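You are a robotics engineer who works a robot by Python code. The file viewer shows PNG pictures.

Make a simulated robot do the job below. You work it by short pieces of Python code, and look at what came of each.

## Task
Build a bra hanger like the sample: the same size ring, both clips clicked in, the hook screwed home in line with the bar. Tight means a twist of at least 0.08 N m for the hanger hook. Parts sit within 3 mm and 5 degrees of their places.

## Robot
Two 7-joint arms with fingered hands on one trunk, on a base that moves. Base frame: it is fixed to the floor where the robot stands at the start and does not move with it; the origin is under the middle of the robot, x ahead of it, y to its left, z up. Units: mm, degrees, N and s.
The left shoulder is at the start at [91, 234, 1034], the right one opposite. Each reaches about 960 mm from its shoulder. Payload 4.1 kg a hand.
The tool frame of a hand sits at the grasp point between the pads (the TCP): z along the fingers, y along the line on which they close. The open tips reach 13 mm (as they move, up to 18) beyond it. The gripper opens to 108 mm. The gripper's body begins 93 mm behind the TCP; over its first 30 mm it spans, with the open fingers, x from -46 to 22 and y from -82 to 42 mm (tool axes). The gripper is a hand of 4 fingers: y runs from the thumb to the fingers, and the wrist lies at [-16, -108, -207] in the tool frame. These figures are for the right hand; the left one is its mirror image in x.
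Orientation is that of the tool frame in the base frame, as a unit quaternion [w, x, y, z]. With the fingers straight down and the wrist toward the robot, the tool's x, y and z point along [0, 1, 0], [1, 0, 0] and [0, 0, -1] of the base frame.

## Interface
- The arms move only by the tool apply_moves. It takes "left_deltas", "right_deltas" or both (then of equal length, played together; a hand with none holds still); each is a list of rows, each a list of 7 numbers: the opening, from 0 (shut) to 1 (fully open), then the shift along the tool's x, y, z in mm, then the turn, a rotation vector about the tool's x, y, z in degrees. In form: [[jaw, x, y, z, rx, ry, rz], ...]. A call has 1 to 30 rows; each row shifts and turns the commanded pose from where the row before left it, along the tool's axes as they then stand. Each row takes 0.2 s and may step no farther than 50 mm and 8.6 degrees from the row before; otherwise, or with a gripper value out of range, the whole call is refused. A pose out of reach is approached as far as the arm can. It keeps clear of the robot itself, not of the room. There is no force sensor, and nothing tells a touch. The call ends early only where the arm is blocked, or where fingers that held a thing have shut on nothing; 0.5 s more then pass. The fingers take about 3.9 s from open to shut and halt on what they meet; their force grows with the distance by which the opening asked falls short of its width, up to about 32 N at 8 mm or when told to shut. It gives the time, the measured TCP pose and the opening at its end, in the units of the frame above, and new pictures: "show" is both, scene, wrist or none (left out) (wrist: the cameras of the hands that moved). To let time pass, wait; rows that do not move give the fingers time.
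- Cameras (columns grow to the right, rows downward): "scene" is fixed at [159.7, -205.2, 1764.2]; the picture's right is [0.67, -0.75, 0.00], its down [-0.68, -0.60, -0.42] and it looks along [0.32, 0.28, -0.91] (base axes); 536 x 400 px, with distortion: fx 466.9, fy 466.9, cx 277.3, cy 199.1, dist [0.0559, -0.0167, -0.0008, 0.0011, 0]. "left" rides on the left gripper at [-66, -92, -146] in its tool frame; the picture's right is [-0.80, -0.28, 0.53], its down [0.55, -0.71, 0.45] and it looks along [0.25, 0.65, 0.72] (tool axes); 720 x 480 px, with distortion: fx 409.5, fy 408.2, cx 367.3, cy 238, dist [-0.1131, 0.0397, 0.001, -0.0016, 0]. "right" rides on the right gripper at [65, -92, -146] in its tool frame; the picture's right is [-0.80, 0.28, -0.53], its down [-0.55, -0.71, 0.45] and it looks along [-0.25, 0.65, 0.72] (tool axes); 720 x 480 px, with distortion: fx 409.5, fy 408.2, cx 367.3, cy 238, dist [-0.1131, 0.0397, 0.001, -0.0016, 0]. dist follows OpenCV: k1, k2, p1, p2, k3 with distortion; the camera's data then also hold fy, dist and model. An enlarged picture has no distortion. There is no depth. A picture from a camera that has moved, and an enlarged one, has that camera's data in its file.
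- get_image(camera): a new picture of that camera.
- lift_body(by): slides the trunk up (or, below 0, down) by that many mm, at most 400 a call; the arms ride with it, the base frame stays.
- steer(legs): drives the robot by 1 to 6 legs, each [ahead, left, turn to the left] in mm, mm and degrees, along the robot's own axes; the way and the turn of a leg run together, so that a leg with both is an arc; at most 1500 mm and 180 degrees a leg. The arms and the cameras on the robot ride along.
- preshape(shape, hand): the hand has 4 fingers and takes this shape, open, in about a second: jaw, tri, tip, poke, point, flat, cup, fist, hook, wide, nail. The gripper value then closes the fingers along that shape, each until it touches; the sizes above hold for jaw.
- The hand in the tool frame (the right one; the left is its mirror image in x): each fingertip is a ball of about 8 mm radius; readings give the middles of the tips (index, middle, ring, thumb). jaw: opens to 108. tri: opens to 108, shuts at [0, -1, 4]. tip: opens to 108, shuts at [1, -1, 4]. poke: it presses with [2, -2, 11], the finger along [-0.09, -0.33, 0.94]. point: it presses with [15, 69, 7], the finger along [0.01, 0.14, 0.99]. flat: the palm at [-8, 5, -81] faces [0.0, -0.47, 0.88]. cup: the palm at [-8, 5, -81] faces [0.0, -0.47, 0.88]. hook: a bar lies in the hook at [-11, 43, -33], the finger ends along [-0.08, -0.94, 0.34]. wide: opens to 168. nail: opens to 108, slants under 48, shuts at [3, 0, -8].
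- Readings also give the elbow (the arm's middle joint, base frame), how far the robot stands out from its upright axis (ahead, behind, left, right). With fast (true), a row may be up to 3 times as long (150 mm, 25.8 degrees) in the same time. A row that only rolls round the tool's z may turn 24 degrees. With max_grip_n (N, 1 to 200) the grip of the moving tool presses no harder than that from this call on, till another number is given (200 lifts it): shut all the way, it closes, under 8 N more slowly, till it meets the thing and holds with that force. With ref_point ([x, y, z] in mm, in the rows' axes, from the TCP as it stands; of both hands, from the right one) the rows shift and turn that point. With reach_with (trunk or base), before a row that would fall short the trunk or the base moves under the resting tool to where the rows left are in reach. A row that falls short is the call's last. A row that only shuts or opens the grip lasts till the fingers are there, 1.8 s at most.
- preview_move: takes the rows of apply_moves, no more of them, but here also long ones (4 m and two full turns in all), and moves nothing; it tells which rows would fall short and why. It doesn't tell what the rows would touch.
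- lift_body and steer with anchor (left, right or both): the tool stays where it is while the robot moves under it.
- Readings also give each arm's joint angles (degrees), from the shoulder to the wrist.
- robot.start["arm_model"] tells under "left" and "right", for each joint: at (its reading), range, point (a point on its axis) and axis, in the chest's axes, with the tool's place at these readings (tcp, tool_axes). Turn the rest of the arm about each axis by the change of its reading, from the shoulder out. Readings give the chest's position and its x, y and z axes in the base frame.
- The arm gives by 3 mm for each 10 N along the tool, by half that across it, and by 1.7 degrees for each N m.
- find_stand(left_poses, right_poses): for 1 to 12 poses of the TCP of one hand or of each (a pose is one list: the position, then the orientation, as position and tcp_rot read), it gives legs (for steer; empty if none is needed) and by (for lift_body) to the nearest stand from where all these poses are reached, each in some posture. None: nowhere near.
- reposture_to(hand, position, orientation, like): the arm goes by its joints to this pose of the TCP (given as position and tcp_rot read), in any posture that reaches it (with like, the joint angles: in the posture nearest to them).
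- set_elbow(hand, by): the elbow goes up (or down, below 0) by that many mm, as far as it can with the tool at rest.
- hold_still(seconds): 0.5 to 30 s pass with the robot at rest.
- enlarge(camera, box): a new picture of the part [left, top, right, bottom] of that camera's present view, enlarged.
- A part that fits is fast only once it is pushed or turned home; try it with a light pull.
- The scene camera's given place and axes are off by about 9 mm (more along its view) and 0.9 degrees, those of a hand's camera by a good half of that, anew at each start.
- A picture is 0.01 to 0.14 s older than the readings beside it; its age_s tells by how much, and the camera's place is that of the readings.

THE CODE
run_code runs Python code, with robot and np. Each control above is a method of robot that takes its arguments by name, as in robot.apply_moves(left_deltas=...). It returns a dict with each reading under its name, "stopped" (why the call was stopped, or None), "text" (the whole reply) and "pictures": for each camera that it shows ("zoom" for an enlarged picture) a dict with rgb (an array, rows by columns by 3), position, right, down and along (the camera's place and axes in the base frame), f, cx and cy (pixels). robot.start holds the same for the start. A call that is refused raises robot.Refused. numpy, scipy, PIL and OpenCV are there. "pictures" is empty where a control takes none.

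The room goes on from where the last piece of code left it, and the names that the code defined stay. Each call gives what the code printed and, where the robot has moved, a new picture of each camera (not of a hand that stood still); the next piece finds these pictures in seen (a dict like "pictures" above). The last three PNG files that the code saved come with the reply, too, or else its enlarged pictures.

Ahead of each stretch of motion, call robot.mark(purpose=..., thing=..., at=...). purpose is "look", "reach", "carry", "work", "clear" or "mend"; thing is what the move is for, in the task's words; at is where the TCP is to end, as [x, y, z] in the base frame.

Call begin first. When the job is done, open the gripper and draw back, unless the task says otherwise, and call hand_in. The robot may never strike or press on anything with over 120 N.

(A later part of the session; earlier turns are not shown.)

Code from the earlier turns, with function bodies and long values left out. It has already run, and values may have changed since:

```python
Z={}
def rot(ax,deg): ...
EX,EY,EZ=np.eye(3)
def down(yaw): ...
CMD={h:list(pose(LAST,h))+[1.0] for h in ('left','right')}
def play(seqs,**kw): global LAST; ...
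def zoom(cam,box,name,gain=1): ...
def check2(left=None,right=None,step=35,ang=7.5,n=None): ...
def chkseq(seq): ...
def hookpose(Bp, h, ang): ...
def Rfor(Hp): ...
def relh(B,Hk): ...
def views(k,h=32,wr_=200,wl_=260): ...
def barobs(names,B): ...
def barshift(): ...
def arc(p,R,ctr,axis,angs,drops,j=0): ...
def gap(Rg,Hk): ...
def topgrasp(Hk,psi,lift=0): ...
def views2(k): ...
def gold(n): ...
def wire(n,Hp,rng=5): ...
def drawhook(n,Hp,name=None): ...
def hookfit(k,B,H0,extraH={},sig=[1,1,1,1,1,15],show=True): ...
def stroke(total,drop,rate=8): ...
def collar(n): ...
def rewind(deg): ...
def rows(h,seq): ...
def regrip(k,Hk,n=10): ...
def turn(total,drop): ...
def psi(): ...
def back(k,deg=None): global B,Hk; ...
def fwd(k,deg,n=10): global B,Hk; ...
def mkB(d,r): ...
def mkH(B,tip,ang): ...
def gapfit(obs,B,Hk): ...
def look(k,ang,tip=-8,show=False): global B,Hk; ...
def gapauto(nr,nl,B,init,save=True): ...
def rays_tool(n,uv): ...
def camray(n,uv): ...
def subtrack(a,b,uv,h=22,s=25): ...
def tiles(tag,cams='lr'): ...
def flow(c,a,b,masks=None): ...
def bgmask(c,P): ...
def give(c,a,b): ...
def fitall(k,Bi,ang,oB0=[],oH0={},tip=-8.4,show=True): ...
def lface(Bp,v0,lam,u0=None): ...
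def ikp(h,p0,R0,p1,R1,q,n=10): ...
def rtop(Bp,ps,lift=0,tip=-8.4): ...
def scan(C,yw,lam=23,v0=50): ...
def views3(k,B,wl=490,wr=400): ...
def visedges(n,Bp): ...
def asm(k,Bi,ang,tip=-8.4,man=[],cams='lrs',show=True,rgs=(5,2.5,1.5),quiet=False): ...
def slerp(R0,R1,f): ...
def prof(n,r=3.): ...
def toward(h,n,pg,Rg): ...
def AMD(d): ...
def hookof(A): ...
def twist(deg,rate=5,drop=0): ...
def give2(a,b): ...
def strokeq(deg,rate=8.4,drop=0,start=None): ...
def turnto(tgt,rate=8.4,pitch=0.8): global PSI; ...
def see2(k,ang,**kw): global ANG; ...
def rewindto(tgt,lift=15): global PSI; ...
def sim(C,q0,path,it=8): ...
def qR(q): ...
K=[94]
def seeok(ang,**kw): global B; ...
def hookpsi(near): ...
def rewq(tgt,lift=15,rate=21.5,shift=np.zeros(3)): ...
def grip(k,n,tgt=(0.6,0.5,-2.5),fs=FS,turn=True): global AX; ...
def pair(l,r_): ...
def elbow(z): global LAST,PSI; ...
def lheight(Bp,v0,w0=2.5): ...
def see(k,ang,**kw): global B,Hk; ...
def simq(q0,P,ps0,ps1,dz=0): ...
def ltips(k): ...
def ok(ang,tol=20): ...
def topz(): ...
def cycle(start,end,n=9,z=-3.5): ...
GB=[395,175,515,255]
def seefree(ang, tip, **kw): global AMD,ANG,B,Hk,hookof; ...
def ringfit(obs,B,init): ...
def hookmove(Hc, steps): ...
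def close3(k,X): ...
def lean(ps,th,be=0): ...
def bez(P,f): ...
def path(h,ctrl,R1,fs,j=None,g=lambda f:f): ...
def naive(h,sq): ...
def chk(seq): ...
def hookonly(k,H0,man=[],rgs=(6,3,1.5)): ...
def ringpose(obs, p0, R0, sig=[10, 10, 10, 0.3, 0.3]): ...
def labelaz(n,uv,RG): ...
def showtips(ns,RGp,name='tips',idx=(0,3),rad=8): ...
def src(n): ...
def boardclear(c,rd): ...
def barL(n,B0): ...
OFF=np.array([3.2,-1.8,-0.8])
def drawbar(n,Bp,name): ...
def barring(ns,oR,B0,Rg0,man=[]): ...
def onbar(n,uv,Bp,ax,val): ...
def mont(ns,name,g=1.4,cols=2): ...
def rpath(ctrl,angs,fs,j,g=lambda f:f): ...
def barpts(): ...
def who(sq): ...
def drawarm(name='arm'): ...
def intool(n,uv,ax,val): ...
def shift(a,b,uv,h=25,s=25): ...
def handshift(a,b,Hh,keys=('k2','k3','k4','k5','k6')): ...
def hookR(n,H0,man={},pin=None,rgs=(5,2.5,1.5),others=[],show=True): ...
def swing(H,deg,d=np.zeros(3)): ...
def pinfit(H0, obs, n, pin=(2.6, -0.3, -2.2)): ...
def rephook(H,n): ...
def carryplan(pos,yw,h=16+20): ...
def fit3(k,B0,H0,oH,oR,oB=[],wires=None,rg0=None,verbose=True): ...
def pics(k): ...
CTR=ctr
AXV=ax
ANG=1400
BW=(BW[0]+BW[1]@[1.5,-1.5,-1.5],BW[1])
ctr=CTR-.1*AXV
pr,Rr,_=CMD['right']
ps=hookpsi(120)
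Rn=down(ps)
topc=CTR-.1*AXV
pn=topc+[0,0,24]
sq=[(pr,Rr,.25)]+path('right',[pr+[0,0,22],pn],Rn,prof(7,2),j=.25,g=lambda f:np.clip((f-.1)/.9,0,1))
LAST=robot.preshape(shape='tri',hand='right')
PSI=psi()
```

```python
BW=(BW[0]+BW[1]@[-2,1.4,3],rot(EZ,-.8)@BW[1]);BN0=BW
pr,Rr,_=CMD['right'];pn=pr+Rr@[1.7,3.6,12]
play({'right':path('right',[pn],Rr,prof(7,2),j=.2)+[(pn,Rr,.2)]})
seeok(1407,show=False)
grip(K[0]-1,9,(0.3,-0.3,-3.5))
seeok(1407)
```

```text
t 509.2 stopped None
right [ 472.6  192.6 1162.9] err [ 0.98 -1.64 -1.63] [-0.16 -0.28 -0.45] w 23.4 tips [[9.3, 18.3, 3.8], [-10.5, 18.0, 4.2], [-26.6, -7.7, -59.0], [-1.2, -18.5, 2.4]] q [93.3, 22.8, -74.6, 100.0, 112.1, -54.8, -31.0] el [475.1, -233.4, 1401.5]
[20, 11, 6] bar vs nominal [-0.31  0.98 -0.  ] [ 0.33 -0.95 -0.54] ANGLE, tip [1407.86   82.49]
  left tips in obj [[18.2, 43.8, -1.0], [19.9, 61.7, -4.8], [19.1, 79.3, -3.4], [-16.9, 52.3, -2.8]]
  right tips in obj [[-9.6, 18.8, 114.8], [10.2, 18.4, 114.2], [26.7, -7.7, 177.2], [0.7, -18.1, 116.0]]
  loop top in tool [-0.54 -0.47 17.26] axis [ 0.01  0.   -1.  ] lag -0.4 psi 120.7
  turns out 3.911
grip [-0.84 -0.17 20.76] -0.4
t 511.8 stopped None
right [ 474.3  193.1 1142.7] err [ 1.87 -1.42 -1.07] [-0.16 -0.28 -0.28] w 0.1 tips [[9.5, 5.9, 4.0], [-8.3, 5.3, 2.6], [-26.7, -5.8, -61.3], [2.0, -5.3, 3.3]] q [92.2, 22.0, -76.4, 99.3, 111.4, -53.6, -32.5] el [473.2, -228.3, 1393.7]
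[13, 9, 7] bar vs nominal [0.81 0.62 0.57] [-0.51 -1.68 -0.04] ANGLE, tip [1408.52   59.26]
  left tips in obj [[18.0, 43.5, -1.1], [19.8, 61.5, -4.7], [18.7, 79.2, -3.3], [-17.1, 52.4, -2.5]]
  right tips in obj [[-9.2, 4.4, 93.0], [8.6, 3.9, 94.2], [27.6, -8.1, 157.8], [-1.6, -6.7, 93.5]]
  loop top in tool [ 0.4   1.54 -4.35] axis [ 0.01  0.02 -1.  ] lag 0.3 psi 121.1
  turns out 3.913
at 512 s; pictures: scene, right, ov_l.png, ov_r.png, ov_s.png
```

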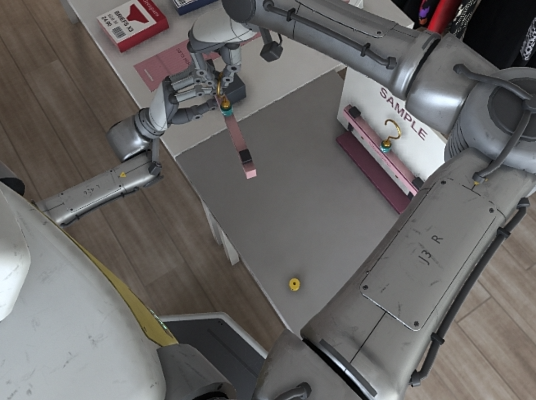

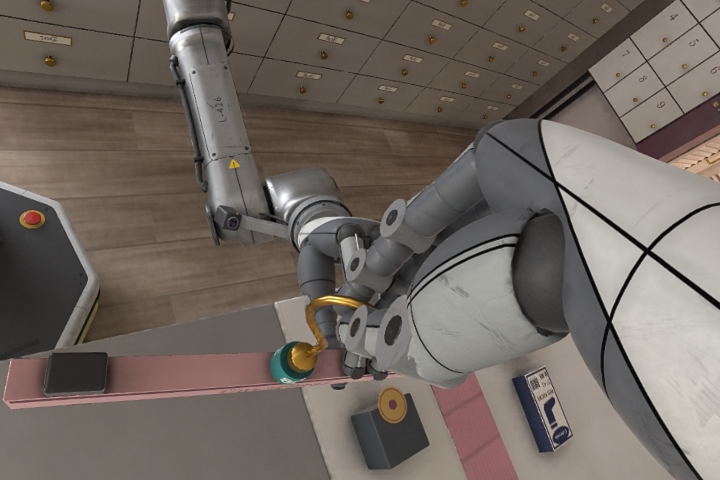

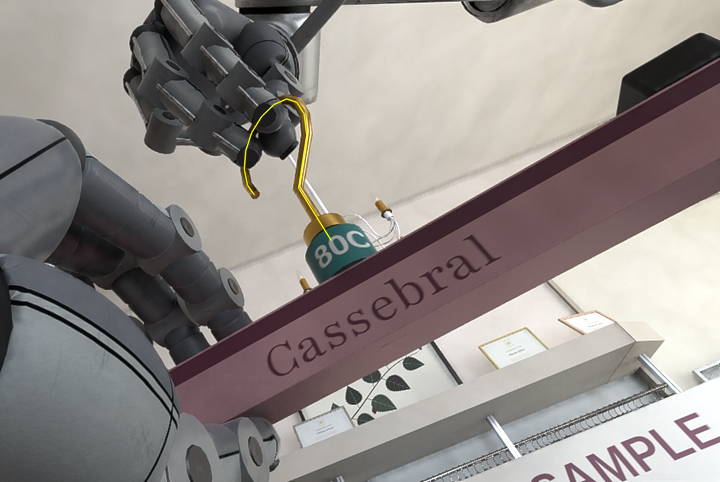

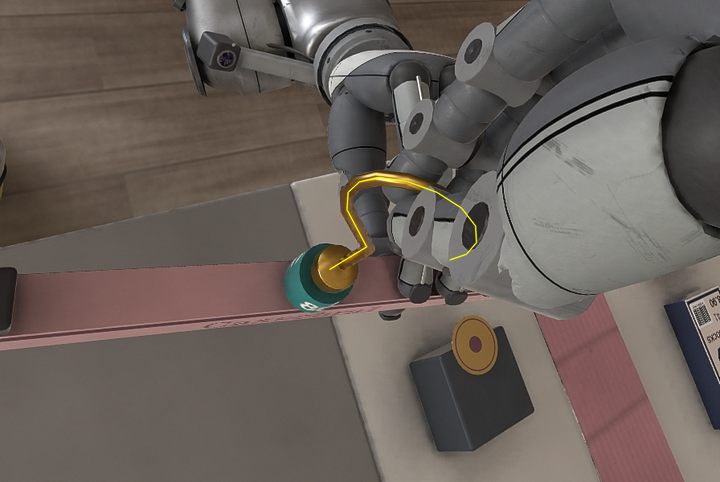

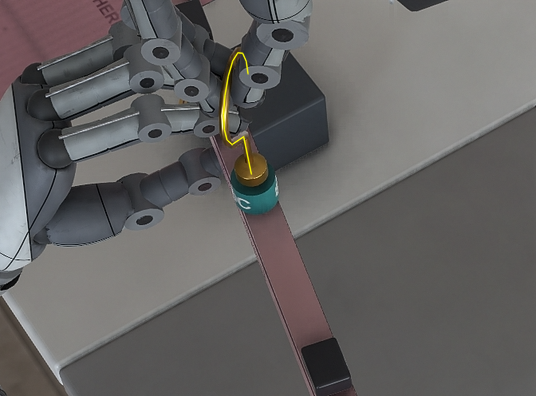

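```python
robot.mark(purpose='work',thing='hanger hook',at=[float(x) for x in CMD['right'][0]+OFF])
d=turnto(-10);seeok(ANG-d+6);zoom('left',GB,'l_g%d'%(K[0]-1),1.5);print(collar('l_g%d'%(K[0]-1)),hookpsi(0))
print(simq(LAST['right_joint angles'],CMD['right'][0],psi(),hookpsi(175),20))
```

```text
t 515.9 stopped None
right [ 474.7  193.9 1142.2] err [ 2.13  0.14 -1.28] [ 0.22 -0.26 -0.23] w 0.1 tips [[9.8, 6.2, 5.3], [-8.4, 4.1, 3.4], [-27.6, -5.7, -71.1], [1.3, -4.4, 2.6]] q [101.7, 9.1, -87.4, 112.7, 64.9, -97.9, 135.3] el [458.0, -125.9, 1423.0]
[16, 15, 0] bar vs nominal [ 1.62 -0.95 -2.47] [-0.25 -1.24  0.31] ANGLE, tip [1282.    -60.61]
  left tips in obj [[17.7, 43.5, -0.3], [19.7, 61.4, -4.0], [18.7, 79.2, -2.8], [-17.3, 52.5, -2.1]]
  right tips in obj [[-9.2, 4.4, 90.8], [8.8, 0.9, 92.4], [28.6, -9.3, 166.7], [-1.5, -6.8, 93.5]]
  loop top in tool [ 0.49  2.38 -5.2 ] axis [ 0.02 -0.01 -1.  ] lag -4.3 psi -10.0
  turns out 3.561
(np.float64(5.810647212418805), 24) -5.6437314993525405
(-34, 1466, array([ 95.,   6., -67.,  72., 127., -94., -87.]))
at 516 s; pictures: scene, right, left, ov_r.png, ov_s.png, l_g166.png
```

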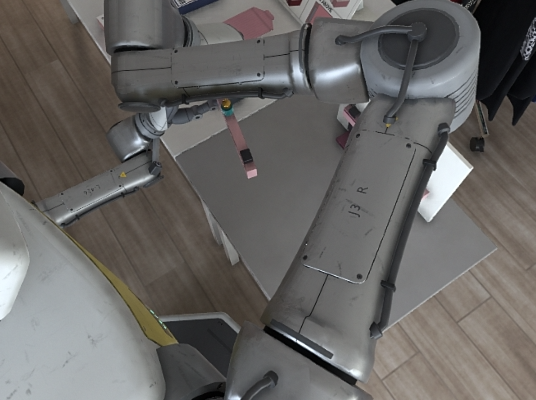

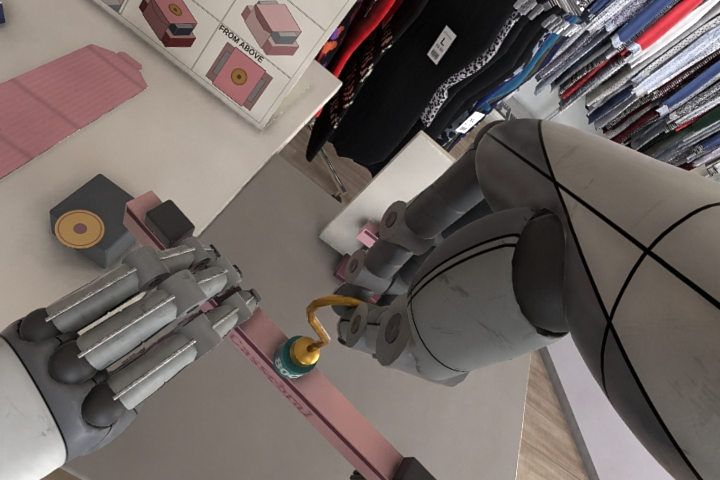

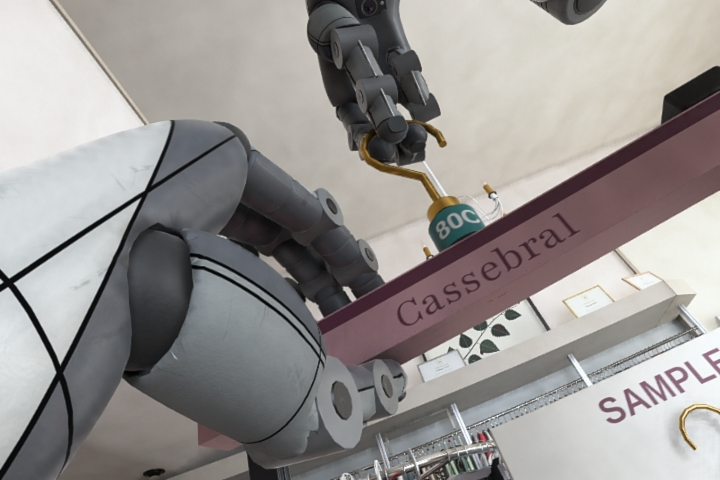

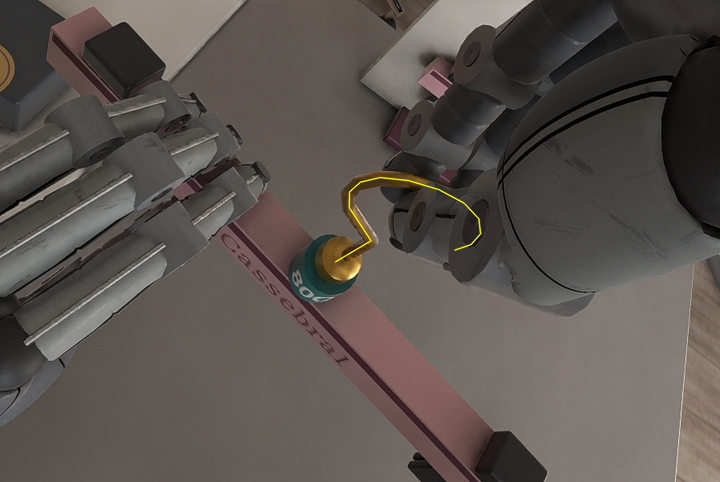

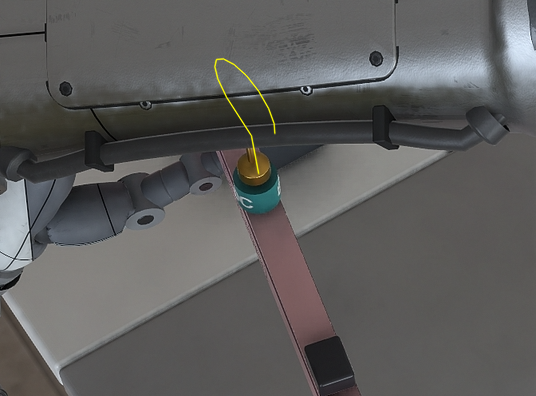

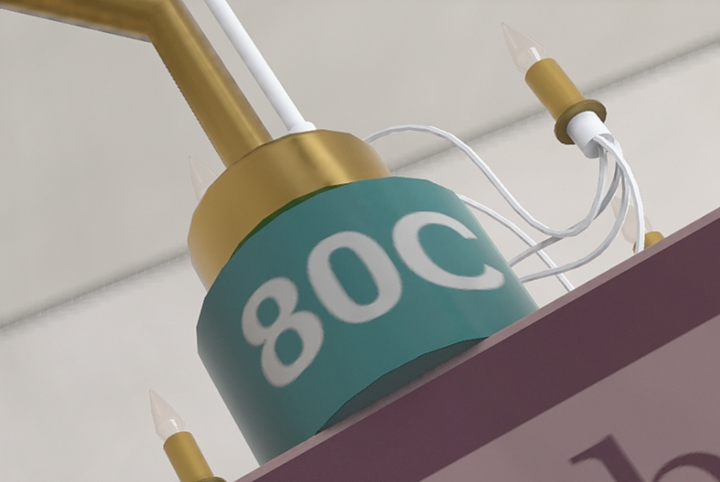

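```python
def halfturn(end=-10):
    m=simq(LAST['right_joint angles'],CMD['right'][0],psi(),hookpsi(175),20);print(m);assert m[0]<-14
    robot.mark(purpose='reach',thing='hanger hook',at=[float(x) for x in CMD['right'][0]+OFF])
    rewindto(hookpsi(175),16.5-topz());seeok(ANG,show=False)
    grip(K[0]-1,9,(0.3,-0.3,-3.5))
    robot.mark(purpose='work',thing='hanger hook',at=[float(x) for x in CMD['right'][0]+OFF])
    d=turnto(end);seeok(ANG-d+5);zoom('left',GB,'l_g%d'%(K[0]-1),1.5);print('COLLAR',collar('l_g%d'%(K[0]-1)))
halfturn();halfturn()
```

```text
(-34, 1466, array([ 95.,   6., -67.,  72., 127., -94., -87.]))
t 520.3 stopped None
right [ 472.5  192.9 1164.3] err [-0.07 -0.86 -0.88] [ 0.41  0.06 -0.36] w 22.1 tips [[9.6, 18.7, 5.2], [-9.1, 17.8, 3.9], [-27.6, -8.1, -60.0], [-0.8, -19.1, 3.2]] q [95.1, 7.0, -68.3, 72.5, 127.6, -93.2, -87.8] el [460.4, -125.2, 1388.5]
  rate 21.5
[20, 17, 8] bar vs nominal [-1.12  0.24  0.71] [-0.91 -1.65 -2.16] ANGLE, tip [1281.72  -24.94]
  left tips in obj [[18.1, 43.0, -2.6], [19.7, 62.2, -5.3], [18.5, 80.6, -3.3], [-16.6, 52.3, -2.7]]
  right tips in obj [[5.9, -14.5, 115.4], [-12.8, -13.8, 116.3], [-33.0, 14.4, 178.7], [-4.9, 23.2, 115.7]]
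  loop top in tool [ 3.52  3.55 18.69] axis [ 0.02  0.04 -1.  ] lag 0.7 psi 174.4
  turns out 3.56
grip [ 3.22  3.85 22.19] 0.7
t 522.9 stopped None
right [ 470.4  190.7 1142.4] err [ 1.97 -0.23 -0.59] [ 0.08 -0.09 -0.19] w 0.0 tips [[10.5, 3.4, 5.4], [-9.2, 5.4, 3.4], [-27.6, -8.1, -60.0], [0.6, -7.8, 2.4]] q [93.0, 7.1, -69.4, 74.3, 125.9, -91.5, -87.2] el [460.4, -130.5, 1371.1]
t 528.2 stopped None
right [ 469.3  190.6 1140.6] err [ 0.36  0.34 -1.98] [ 0.16 -0.01 -0.46] w 0.0 tips [[10.1, 1.5, 3.9], [-9.4, 4.0, 5.0], [-26.4, -4.3, -70.9], [1.0, -6.5, 2.7]] q [102.2, 9.3, -87.8, 113.6, 65.6, -97.6, 136.4] el [457.2, -125.0, 1429.4]
[16, 14, 1] bar vs nominal [-0.24 -1.83  1.54] [-2.28 -2.99 -2.13] ANGLE, tip [1107.95  -32.34]
  left tips in obj [[18.0, 45.8, -2.8], [19.1, 61.9, -4.8], [18.0, 80.2, -2.3], [-18.0, 51.5, -1.3]]
  right tips in obj [[9.0, -3.0, 92.9], [-10.7, -2.5, 92.0], [-25.8, 3.3, 168.5], [1.2, 6.1, 94.8]]
  loop top in tool [ 0.64 -0.66 -4.11] axis [-0.02 -0.06 -1.  ] lag -8.8 psi -10.0
  turns out 3.078
COLLAR (np.float64(5.768012202472457), 23)
(-33, 1473, array([ 95.,   6., -67.,  72., 127., -96., -90.]))
t 532.8 stopped None
right [ 468.7  189.9 1164. ] err [-0.24 -0.36  0.81] [ 0.24  0.08 -0.2 ] w 22.1 tips [[9.7, 17.6, 4.1], [-8.7, 19.2, 4.4], [-26.5, -8.1, -59.9], [-1.1, -18.9, 3.3]] q [95.9, 6.7, -69.2, 72.7, 128.6, -94.5, -90.8] el [459.6, -124.9, 1391.7]
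  rate 21.5
[20, 15, 9] bar vs nominal [-0.28 -0.28  1.08] [-1.24 -1.76 -2.41] ANGLE, tip [1109.25  -11.13]
  left tips in obj [[18.6, 44.0, -2.9], [17.9, 62.7, -4.7], [18.5, 80.6, -2.9], [-17.2, 52.4, -1.7]]
  right tips in obj [[-8.0, 18.7, 116.8], [10.4, 19.5, 116.1], [28.3, -11.6, 178.7], [1.1, -18.2, 115.6]]
  loop top in tool [ 0.47 -1.42 18.61] axis [ 0.02  0.05 -1.  ] lag -2.6 psi 178.3
  turns out 3.081
grip [ 0.17 -1.12 22.11] -2.6
t 535.4 stopped None
right [ 470.7  188.8 1141.8] err [ 0.65 -1.25  0.72] [ 0.   -0.16 -0.3 ] w 0.1 tips [[10.3, 3.8, 5.1], [-9.5, 3.9, 5.4], [-26.5, -8.1, -59.9], [1.0, -7.8, 2.5]] q [94.4, 5.1, -70.1, 71.4, 126.4, -95.5, -93.7] el [458.2, -118.1, 1377.5]
t 540.9 stopped None
right [ 470.8  191.  1139. ] err [ 0.2   1.59 -1.66] [ 0.37 -0.44 -0.46] w 0.1 tips [[9.7, 2.4, 4.0], [-8.3, 1.3, 5.2], [-27.0, -3.9, -71.8], [1.0, -7.8, 2.5]] q [102.4, 9.3, -88.2, 113.6, 65.2, -97.4, 136.7] el [458.8, -126.2, 1431.7]
[16, 14, 0] bar vs nominal [ 0.54 -1.26 -0.52] [-1.37 -3.4  -2.24] ANGLE, tip [929.53 -19.12]
  left tips in obj [[16.6, 42.6, -2.0], [17.9, 63.0, -3.8], [18.9, 81.0, -3.2], [-18.0, 51.7, -0.9]]
  right tips in obj [[-8.8, 5.4, 92.7], [8.7, 0.7, 91.8], [26.0, -3.0, 169.3], [-2.2, -6.2, 95.0]]
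  loop top in tool [-0.06 -1.68 -4.09] axis [-0.01 -0.06 -1.  ] lag -11.1 psi -10.0
  turns out 2.582
COLLAR (np.float64(5.471101713106074), 23)
at 541 s; pictures: scene, right, ov_r.png, ov_s.png, l_g170.png
```

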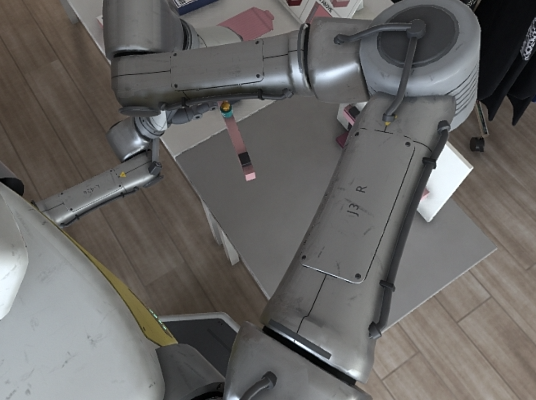

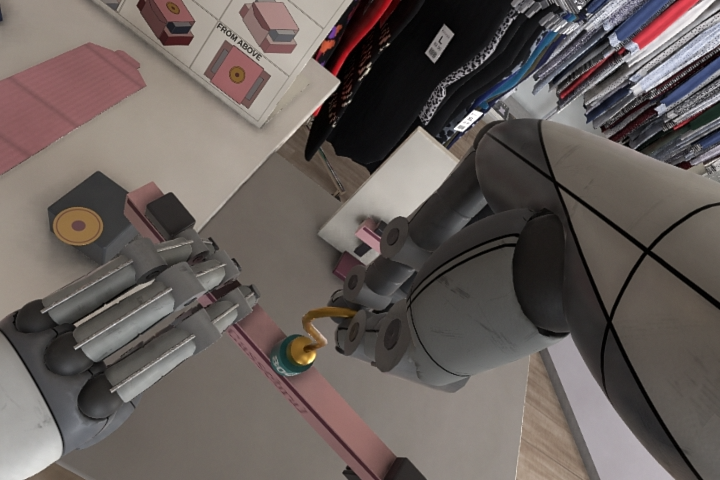

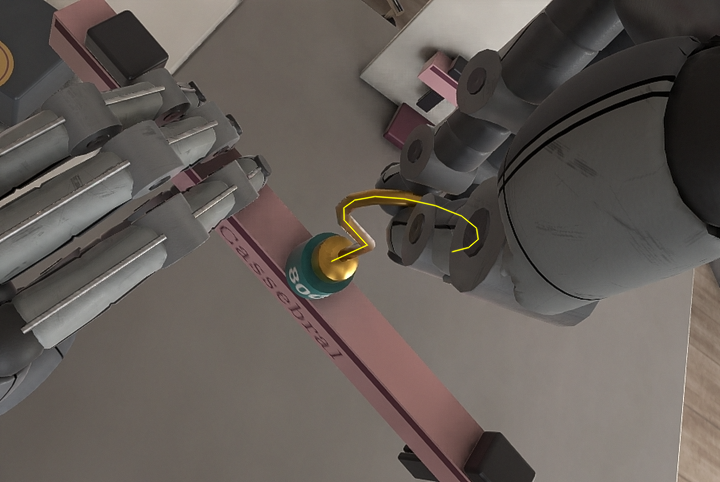

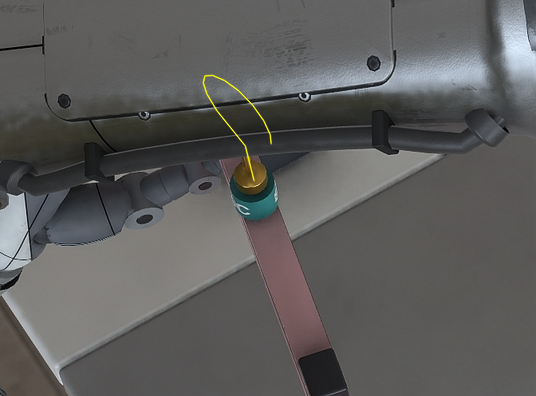

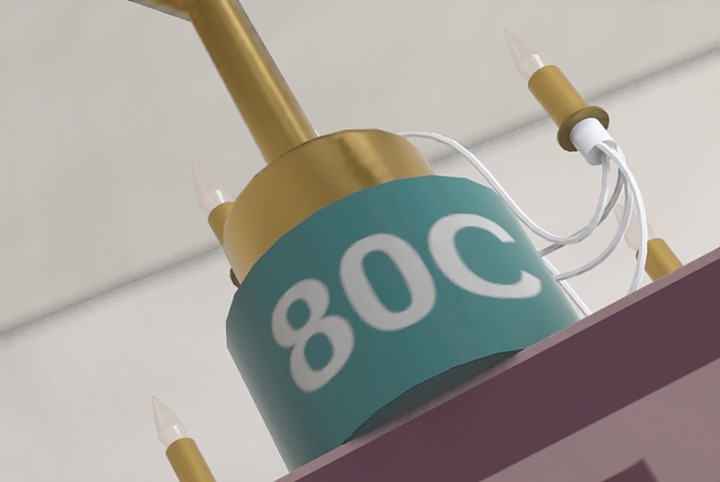

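```python
ANCH=np.array([472.8,193.6])
def turnto2(tgt,rate=8.4,pitch=.8,gain=.8):
    global PSI
    PSI+=(psi()-PSI+180)%360-180;deg=PSI-tgt;sq=strokeq(deg,rate,deg/360*pitch);sh=np.r_[ANCH-sq[-1][0][:2],0]*gain;n=len(sq)
    sq=[(p_+sh*min(1,(i+1)/(.7*n)),R_,j_) for i,(p_,R_,j_) in enumerate(sq)]
    pv=robot.preview_move(right_deltas=rows('right',sq))['text'];assert 'every row' in pv,pv
    r=play({'right':sq});PSI=tgt;assert not r['stopped'];return deg
def halfturn(end=-12):
    m=simq(LAST['right_joint angles'],CMD['right'][0],psi(),hookpsi(175),20);print(m);assert m[0]<-14
    robot.mark(purpose='reach',thing='hanger hook',at=[float(x) for x in CMD['right'][0]+OFF])
    rewindto(hookpsi(175),15-topz());seeok(ANG,show=False)
    grip(K[0]-1,9,(0.3,-0.3,-3.5))
    robot.mark(purpose='work',thing='hanger hook',at=[float(x) for x in CMD['right'][0]+OFF])
    d=turnto2(end);seeok(ANG-d+7);zoom('left',GB,'l_g%d'%(K[0]-1),1.5);print('COLLAR',collar('l_g%d'%(K[0]-1)))
halfturn();halfturn()
```

```text
(-32, 1475, array([ 95.,   6., -68.,  72., 127., -96., -90.]))
t 545.3 stopped None
right [ 470.8  189.6 1159.2] err [ 0.2   0.19 -0.55] [ 0.41 -0.24 -0.34] w 23.4 tips [[9.0, 19.3, 4.0], [-9.9, 17.8, 4.2], [-27.7, -7.3, -59.2], [-0.6, -19.8, 2.1]] q [95.8, 5.9, -69.2, 71.9, 127.7, -95.8, -93.1] el [455.6, -117.7, 1388.8]
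  rate 21.5
[20, 16, 9] bar vs nominal [ 0.31 -0.17  0.46] [-0.3  -2.33 -1.8 ] ANGLE, tip [928.76  21.18]
  left tips in obj [[18.1, 44.5, -3.4], [19.6, 62.6, -5.1], [19.9, 80.2, -4.5], [-17.3, 51.3, -2.2]]
  right tips in obj [[8.8, -18.8, 112.4], [-10.1, -17.1, 112.1], [-28.0, 10.8, 174.3], [-0.5, 20.4, 112.6]]
  loop top in tool [-0.    0.14 14.39] axis [ 0.01  0.04 -1.  ] lag -0.5 psi -179.3
  turns out 2.58
grip [-0.3   0.44 17.89] -0.5
t 547.9 stopped None
right [ 471.4  191.  1141. ] err [ 1.24  1.3  -0.86] [ 0.08 -0.24 -0.43] w 0.2 tips [[10.1, 3.8, 4.7], [-9.1, 4.0, 4.5], [-27.7, -7.3, -59.2], [1.2, -8.2, 4.4]] q [94.3, 5.0, -69.9, 71.4, 126.2, -95.6, -94.0] el [457.1, -112.6, 1378.5]
t 553.7 stopped None
right [ 474.2  194.1 1140.5] err [ 1.82  1.41 -0.93] [ 0.39 -0.12  0.07] w 0.2 tips [[8.5, 1.9, 4.1], [-8.8, 1.3, 3.6], [-26.9, -3.7, -70.5], [-0.1, -7.3, 2.4]] q [103.2, 8.7, -88.2, 112.1, 66.7, -97.1, 137.5] el [454.5, -123.3, 1430.8]
[16, 13, 1] bar vs nominal [ 1.82 -0.88  1.08] [-1.9  -2.72 -0.68] ANGLE, tip [747.03  25.38]
  left tips in obj [[17.4, 44.4, -3.0], [18.9, 62.4, -4.1], [19.2, 80.6, -2.6], [-18.2, 51.6, -1.4]]
  right tips in obj [[9.0, -4.2, 92.2], [-7.9, -0.7, 92.5], [-26.1, 3.9, 166.6], [2.1, 6.2, 94.2]]
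  loop top in tool [-1.05 -1.17 -4.89] axis [ 0.01 -0.05 -1.  ] lag -9.8 psi -12.0
  turns out 2.075
COLLAR (np.float64(5.0285798122103005), 23)
(-31, 1478, array([ 95.,   6., -68.,  71., 127., -95., -89.]))
t 558.2 stopped None
right [ 473.6  194.  1161.5] err [1.22 1.31 0.17] [ 0.48 -0.17 -0.17] w 22.0 tips [[8.6, 18.2, 4.2], [-9.1, 18.7, 4.4], [-25.7, -7.3, -60.4], [-1.3, -18.5, 1.7]] q [95.3, 5.9, -68.4, 71.5, 127.3, -94.9, -90.9] el [462.4, -123.2, 1386.8]
  rate 21.5
[20, 18, 5] bar vs nominal [-1.18 -1.13  1.15] [-1.63 -1.25 -3.98] ANGLE, tip [747.31 374.92]
  left tips in obj [[17.8, 44.0, -2.3], [18.7, 64.0, -4.1], [19.0, 81.4, -2.4], [-17.9, 51.4, -2.1]]
  right tips in obj [[0.7, 15.0, 115.8], [18.4, 15.3, 114.8], [37.6, -13.9, 177.5], [10.2, -21.9, 116.2]]
  loop top in tool [ 8.48  2.54 18.13] axis [ 0.05  0.05 -1.  ] lag -0.8 psi 177.7
  turns out 2.076
grip [ 8.18  2.84 21.63] -0.8
t 560.9 stopped None
right [ 469.8  185.3 1140.2] err [0.58 0.67 0.5 ] [ 0.24 -0.08 -0.48] w 0.0 tips [[8.9, 6.7, 4.3], [-8.3, 4.0, 3.1], [-27.4, -7.5, -61.4], [1.1, -6.4, 2.3]] q [93.9, 6.6, -70.7, 73.7, 126.9, -92.9, -91.6] el [460.7, -127.8, 1377.5]
t 566.4 stopped None
right [ 472.   193.8 1138.5] err [-0.19  2.13 -0.78] [-0.02 -0.16 -0.09] w 0.0 tips [[8.5, 5.8, 4.2], [-10.3, 2.7, 4.1], [-27.9, -3.7, -70.4], [2.0, -4.5, 2.8]] q [103.6, 8.6, -88.6, 112.2, 67.2, -97.0, 137.7] el [452.3, -121.2, 1433.0]
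[16, 13, 2] bar vs nominal [ 1.29 -1.54  0.29] [-1.47 -1.7  -0.74] ANGLE, tip [562.89  30.4 ]
  left tips in obj [[17.5, 43.3, -2.7], [19.0, 62.7, -4.0], [19.7, 80.2, -2.6], [-18.1, 51.9, -1.8]]
  right tips in obj [[-9.2, 4.7, 90.9], [9.2, -0.3, 91.2], [26.0, -5.9, 166.0], [-3.7, -6.1, 92.7]]
  loop top in tool [-1.13  1.71 -5.91] axis [-0.   -0.03 -1.  ] lag -5.8 psi -12.0
  turns out 1.564
COLLAR (np.float64(4.507259678919447), 23)
at 566 s; pictures: scene, left, ov_r.png, ov_s.png, l_g174.png
```

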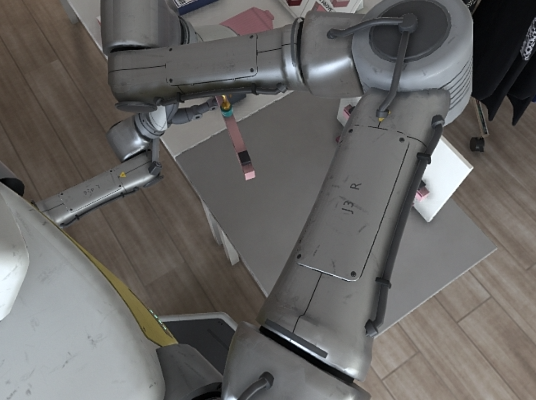

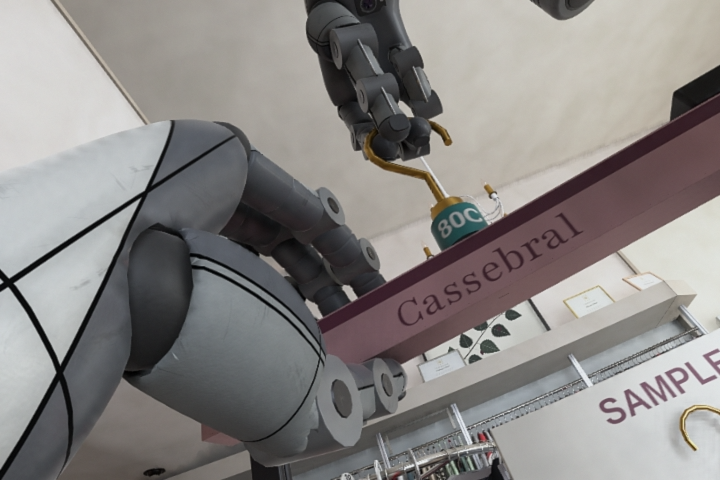

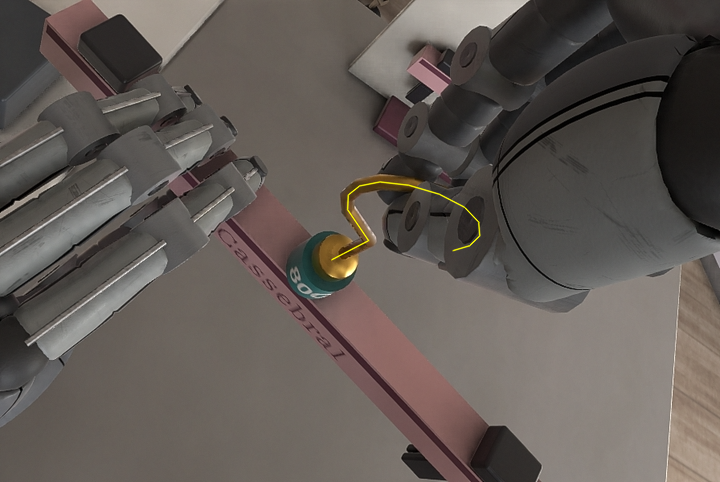

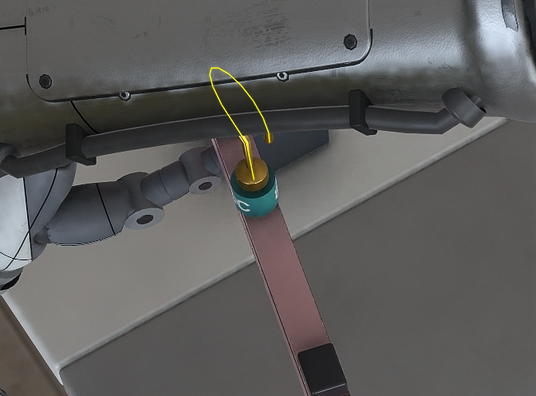

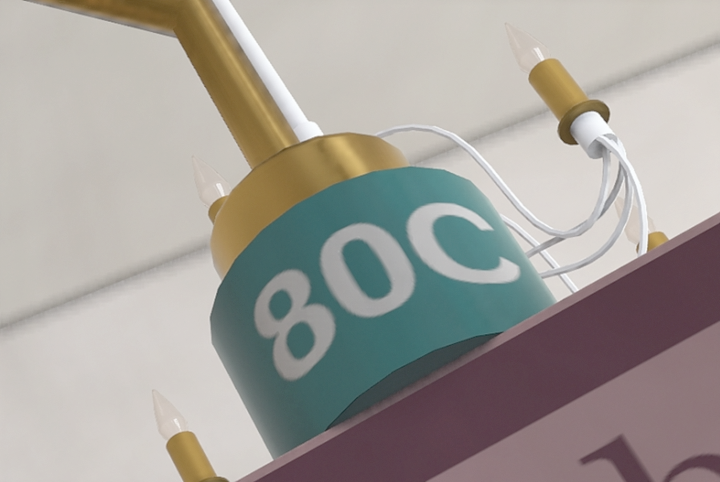

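```python
ANCH=np.array([471.8,191.0])
halfturn();halfturn()
```

```text
(-30, 1483, array([ 95.,   7., -68.,  73., 128., -92., -86.]))
t 570.6 stopped None
right [ 473.1  192.4 1161.2] err [0.91 0.73 1.01] [ 0.32 -0.02 -0.1 ] w 20.7 tips [[8.5, 18.9, 3.9], [-10.5, 17.8, 3.7], [-27.1, -6.0, -59.9], [-1.5, -18.4, 4.1]] q [94.8, 7.1, -68.3, 73.1, 127.2, -92.7, -87.5] el [458.5, -126.1, 1386.4]
  rate 21.5
[20, 16, 8] bar vs nominal [-0.43 -0.27  0.72] [-1.07 -1.5  -1.93] ANGLE, tip [562.46 -16.34]
  left tips in obj [[18.3, 43.6, -3.2], [19.4, 63.0, -4.7], [19.9, 80.5, -3.3], [-17.5, 51.6, -2.4]]
  right tips in obj [[4.3, -17.2, 114.6], [-14.7, -16.1, 114.5], [-32.2, 9.9, 177.0], [-5.6, 20.0, 113.0]]
  loop top in tool [ 3.96  1.2  16.65] axis [ 0.01  0.04 -1.  ] lag -0.1 psi 174.0
  turns out 1.562
grip [ 3.66  1.5  20.15] -0.1
t 574.1 stopped None
right [ 471.2  189.9 1140.6] err [0.89 1.71 0.56] [ 0.25  0.07 -0.32] w 0.0 tips [[9.3, 3.7, 4.5], [-10.4, 4.4, 3.0], [-26.3, -4.3, -70.9], [0.9, -5.4, 3.1]] q [93.3, 7.1, -70.1, 74.2, 126.2, -91.0, -88.0] el [459.9, -131.0, 1375.4]
t 579.6 stopped None
right [ 472.5  192.1 1140.8] err [0.9  1.8  1.18] [ 0.   -0.   -0.34] w 0.0 tips [[10.1, 4.0, 4.0], [-8.8, 5.4, 5.2], [-28.3, -3.3, -70.6], [0.9, -5.4, 3.1]] q [103.3, 8.8, -88.3, 112.4, 67.2, -97.3, 137.8] el [455.6, -124.0, 1434.9]
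[16, 14, 2] bar vs nominal [ 1.24 -1.94  0.78] [-1.76 -1.85 -1.31] ANGLE, tip [385.53  24.28]
  left tips in obj [[17.4, 43.8, -2.6], [18.7, 62.0, -3.8], [19.2, 80.7, -2.2], [-18.3, 52.0, -1.6]]
  right tips in obj [[9.9, -4.5, 93.1], [-9.0, -3.0, 92.1], [-26.4, 5.6, 168.4], [2.2, 6.1, 94.5]]
  loop top in tool [-0.45  0.73 -3.86] axis [-0.01 -0.04 -1.  ] lag -8.7 psi -12.0
  turns out 1.071
COLLAR (np.float64(4.19550936084605), 23)
(-30, 1481, array([ 95.,   6., -68.,  72., 128., -95., -89.]))
t 584.8 stopped None
right [ 472.3  192.5 1160. ] err [0.7  2.2  1.51] [ 0.08 -0.08 -0.01] w 22.9 tips [[9.4, 18.6, 2.9], [-10.1, 19.4, 4.7], [-26.9, -8.8, -60.4], [-0.6, -18.7, 2.5]] q [94.3, 6.3, -67.6, 72.6, 126.2, -94.8, -88.9] el [460.2, -123.7, 1382.5]
  rate 21.5
[20, 17, 8] bar vs nominal [ 1.47 -0.05  0.39] [-0.96 -1.22 -1.12] ANGLE, tip [385.27  35.88]
  left tips in obj [[18.2, 43.9, -2.8], [19.5, 62.5, -4.1], [18.3, 79.0, -3.1], [-17.8, 51.5, -2.3]]
  right tips in obj [[-8.6, 18.8, 114.0], [10.9, 19.5, 112.0], [28.1, -10.5, 176.3], [1.0, -18.6, 113.4]]
  loop top in tool [ 0.48 -0.41 15.19] axis [ 0.01  0.02 -1.  ] lag -0.6 psi 176.4
  turns out 1.07
grip [ 0.18 -0.11 18.69] -0.6
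t 587.4 stopped None
right [ 472.5  192.1 1140.9] err [0.8  1.99 1.1 ] [ 0.08 -0.08 -0.21] w 0.1 tips [[9.5, 3.5, 5.3], [-10.3, 3.1, 3.1], [-27.6, -7.6, -62.0], [1.6, -7.0, 3.2]] q [93.3, 5.6, -69.6, 72.0, 125.7, -93.7, -90.7] el [459.9, -120.6, 1375.5]
t 592.9 stopped None
right [ 473.1  192.3 1140.6] err [1.22 1.61 1.22] [ 0.29 -0.36 -0.43] w 0.1 tips [[9.6, 2.6, 4.5], [-9.3, 2.4, 4.2], [-27.4, -3.8, -71.5], [0.3, -5.8, 3.0]] q [102.6, 8.6, -88.0, 112.3, 66.2, -97.8, 137.7] el [456.4, -125.6, 1429.5]
[16, 14, 1] bar vs nominal [ 1.75 -1.08  0.33] [-1.54 -2.35 -0.28] ANGLE, tip [204.85 -69.93]
  left tips in obj [[17.6, 43.7, -2.4], [19.1, 62.2, -3.7], [18.1, 78.8, -2.6], [-17.2, 52.5, -0.8]]
  right tips in obj [[-8.9, 3.9, 91.7], [9.8, 1.0, 91.8], [28.2, -5.0, 167.4], [-0.8, -5.7, 93.4]]
  loop top in tool [ 0.4  -0.35 -5.03] axis [ 0.01 -0.04 -1.  ] lag -8.0 psi -12.0
  turns out 0.569
COLLAR (np.float64(3.766352070677693), 24)
at 593 s; pictures: scene, left, ov_r.png, ov_s.png, l_g178.png
```

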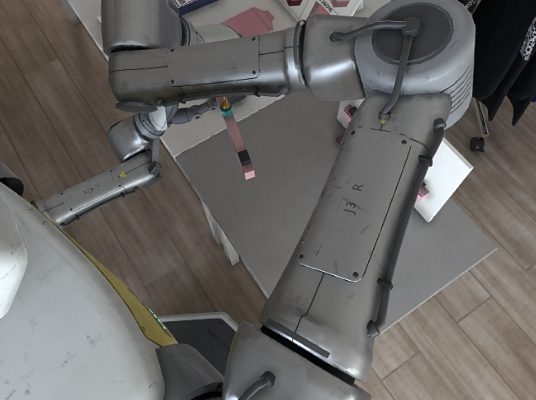

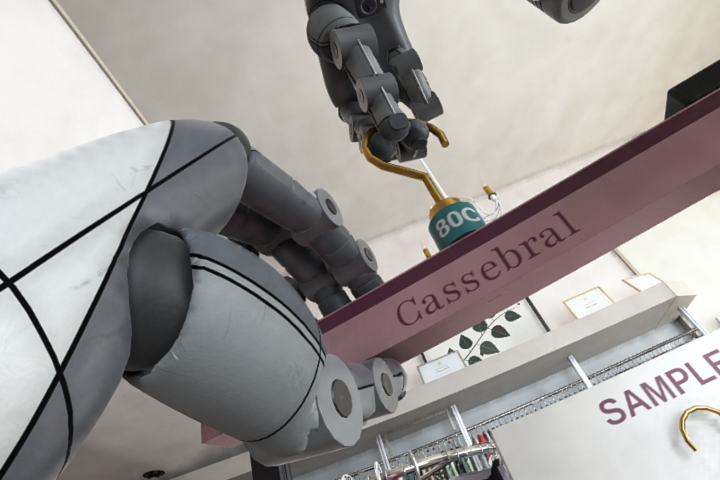

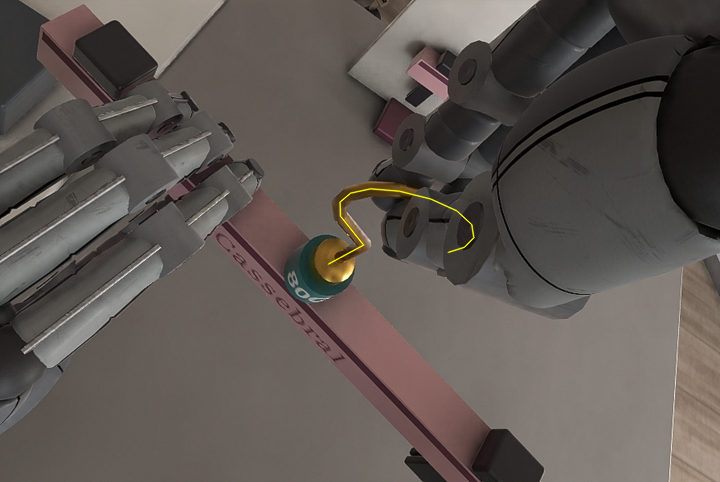

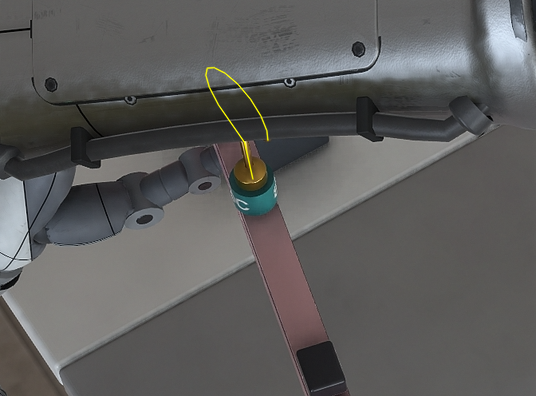

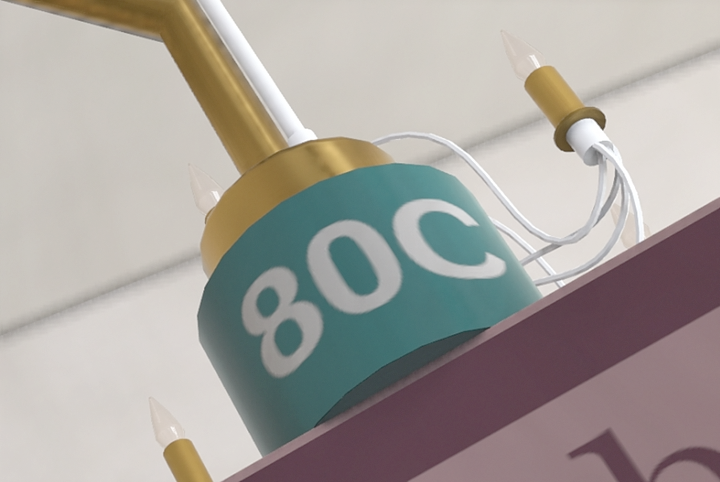

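```python
halfturn(-12)
```

```text
(-31, 1476, array([ 95.,   7., -68.,  74., 127., -92., -85.]))
t 597.3 stopped None
right [ 473.   193.  1160.3] err [1.12 2.31 0.89] [ 0.24 -0.09 -0.14] w 21.5 tips [[9.5, 18.2, 4.9], [-10.1, 18.1, 4.2], [-27.1, -7.1, -60.2], [-1.1, -20.2, 3.3]] q [95.0, 6.5, -68.2, 72.2, 127.2, -94.2, -89.0] el [460.2, -122.5, 1385.3]
  rate 21.5
[20, 16, 9] bar vs nominal [1.41 0.21 0.18] [-0.49 -1.04 -0.38] ANGLE, tip [204.39  48.23]
  left tips in obj [[18.3, 43.6, -3.0], [19.7, 62.1, -4.5], [18.7, 78.7, -3.7], [-17.2, 51.8, -2.3]]
  right tips in obj [[8.8, -19.3, 112.6], [-10.8, -18.9, 113.4], [-27.3, 7.6, 177.3], [-1.3, 19.3, 113.5]]
  loop top in tool [ 0.48 -1.17 15.99] axis [-0.    0.02 -1.  ] lag -0.7 psi 175.9
  turns out 0.568
grip [ 0.18 -0.87 19.49] -0.7
t 599.7 stopped None
right [ 473.8  192.  1141. ] err [1.06 1.56 1.08] [ 0.  -0.  -0.4] w 0.1 tips [[10.0, 4.9, 4.4], [-9.3, 5.4, 4.8], [-27.1, -7.1, -60.2], [0.9, -8.0, 2.9]] q [93.6, 5.8, -70.0, 71.9, 126.2, -93.2, -90.5] el [459.2, -122.8, 1376.3]
t 605.2 stopped None
right [ 474.3  193.3 1140.4] err [2.21 2.55 0.9 ] [ 0.11 -0.5  -0.09] w 0.1 tips [[9.0, 4.5, 5.2], [-10.0, 4.1, 4.0], [-26.5, -4.4, -71.2], [1.3, -7.5, 2.8]] q [102.4, 8.6, -87.9, 112.2, 66.1, -98.2, 137.3] el [457.7, -124.0, 1428.1]
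[16, 14, 1] bar vs nominal [ 1.6  -0.94  0.64] [-1.84 -1.69 -0.62] ANGLE, tip [ 24.58 -49.67]
  left tips in obj [[17.4, 43.9, -2.2], [18.8, 62.5, -3.3], [17.8, 80.9, -2.6], [-18.0, 52.0, -1.0]]
  right tips in obj [[9.4, -5.0, 92.3], [-9.4, -2.2, 93.5], [-25.0, 6.5, 168.9], [3.3, 7.8, 95.0]]
  loop top in tool [-0.92  0.52 -3.59] axis [ 0.   -0.03 -1.  ] lag -7.4 psi -12.0
  turns out 0.068
COLLAR (np.float64(3.427954403577095), 24)
at 605 s; pictures: scene, ov_r.png, ov_s.png, l_g180.png
```

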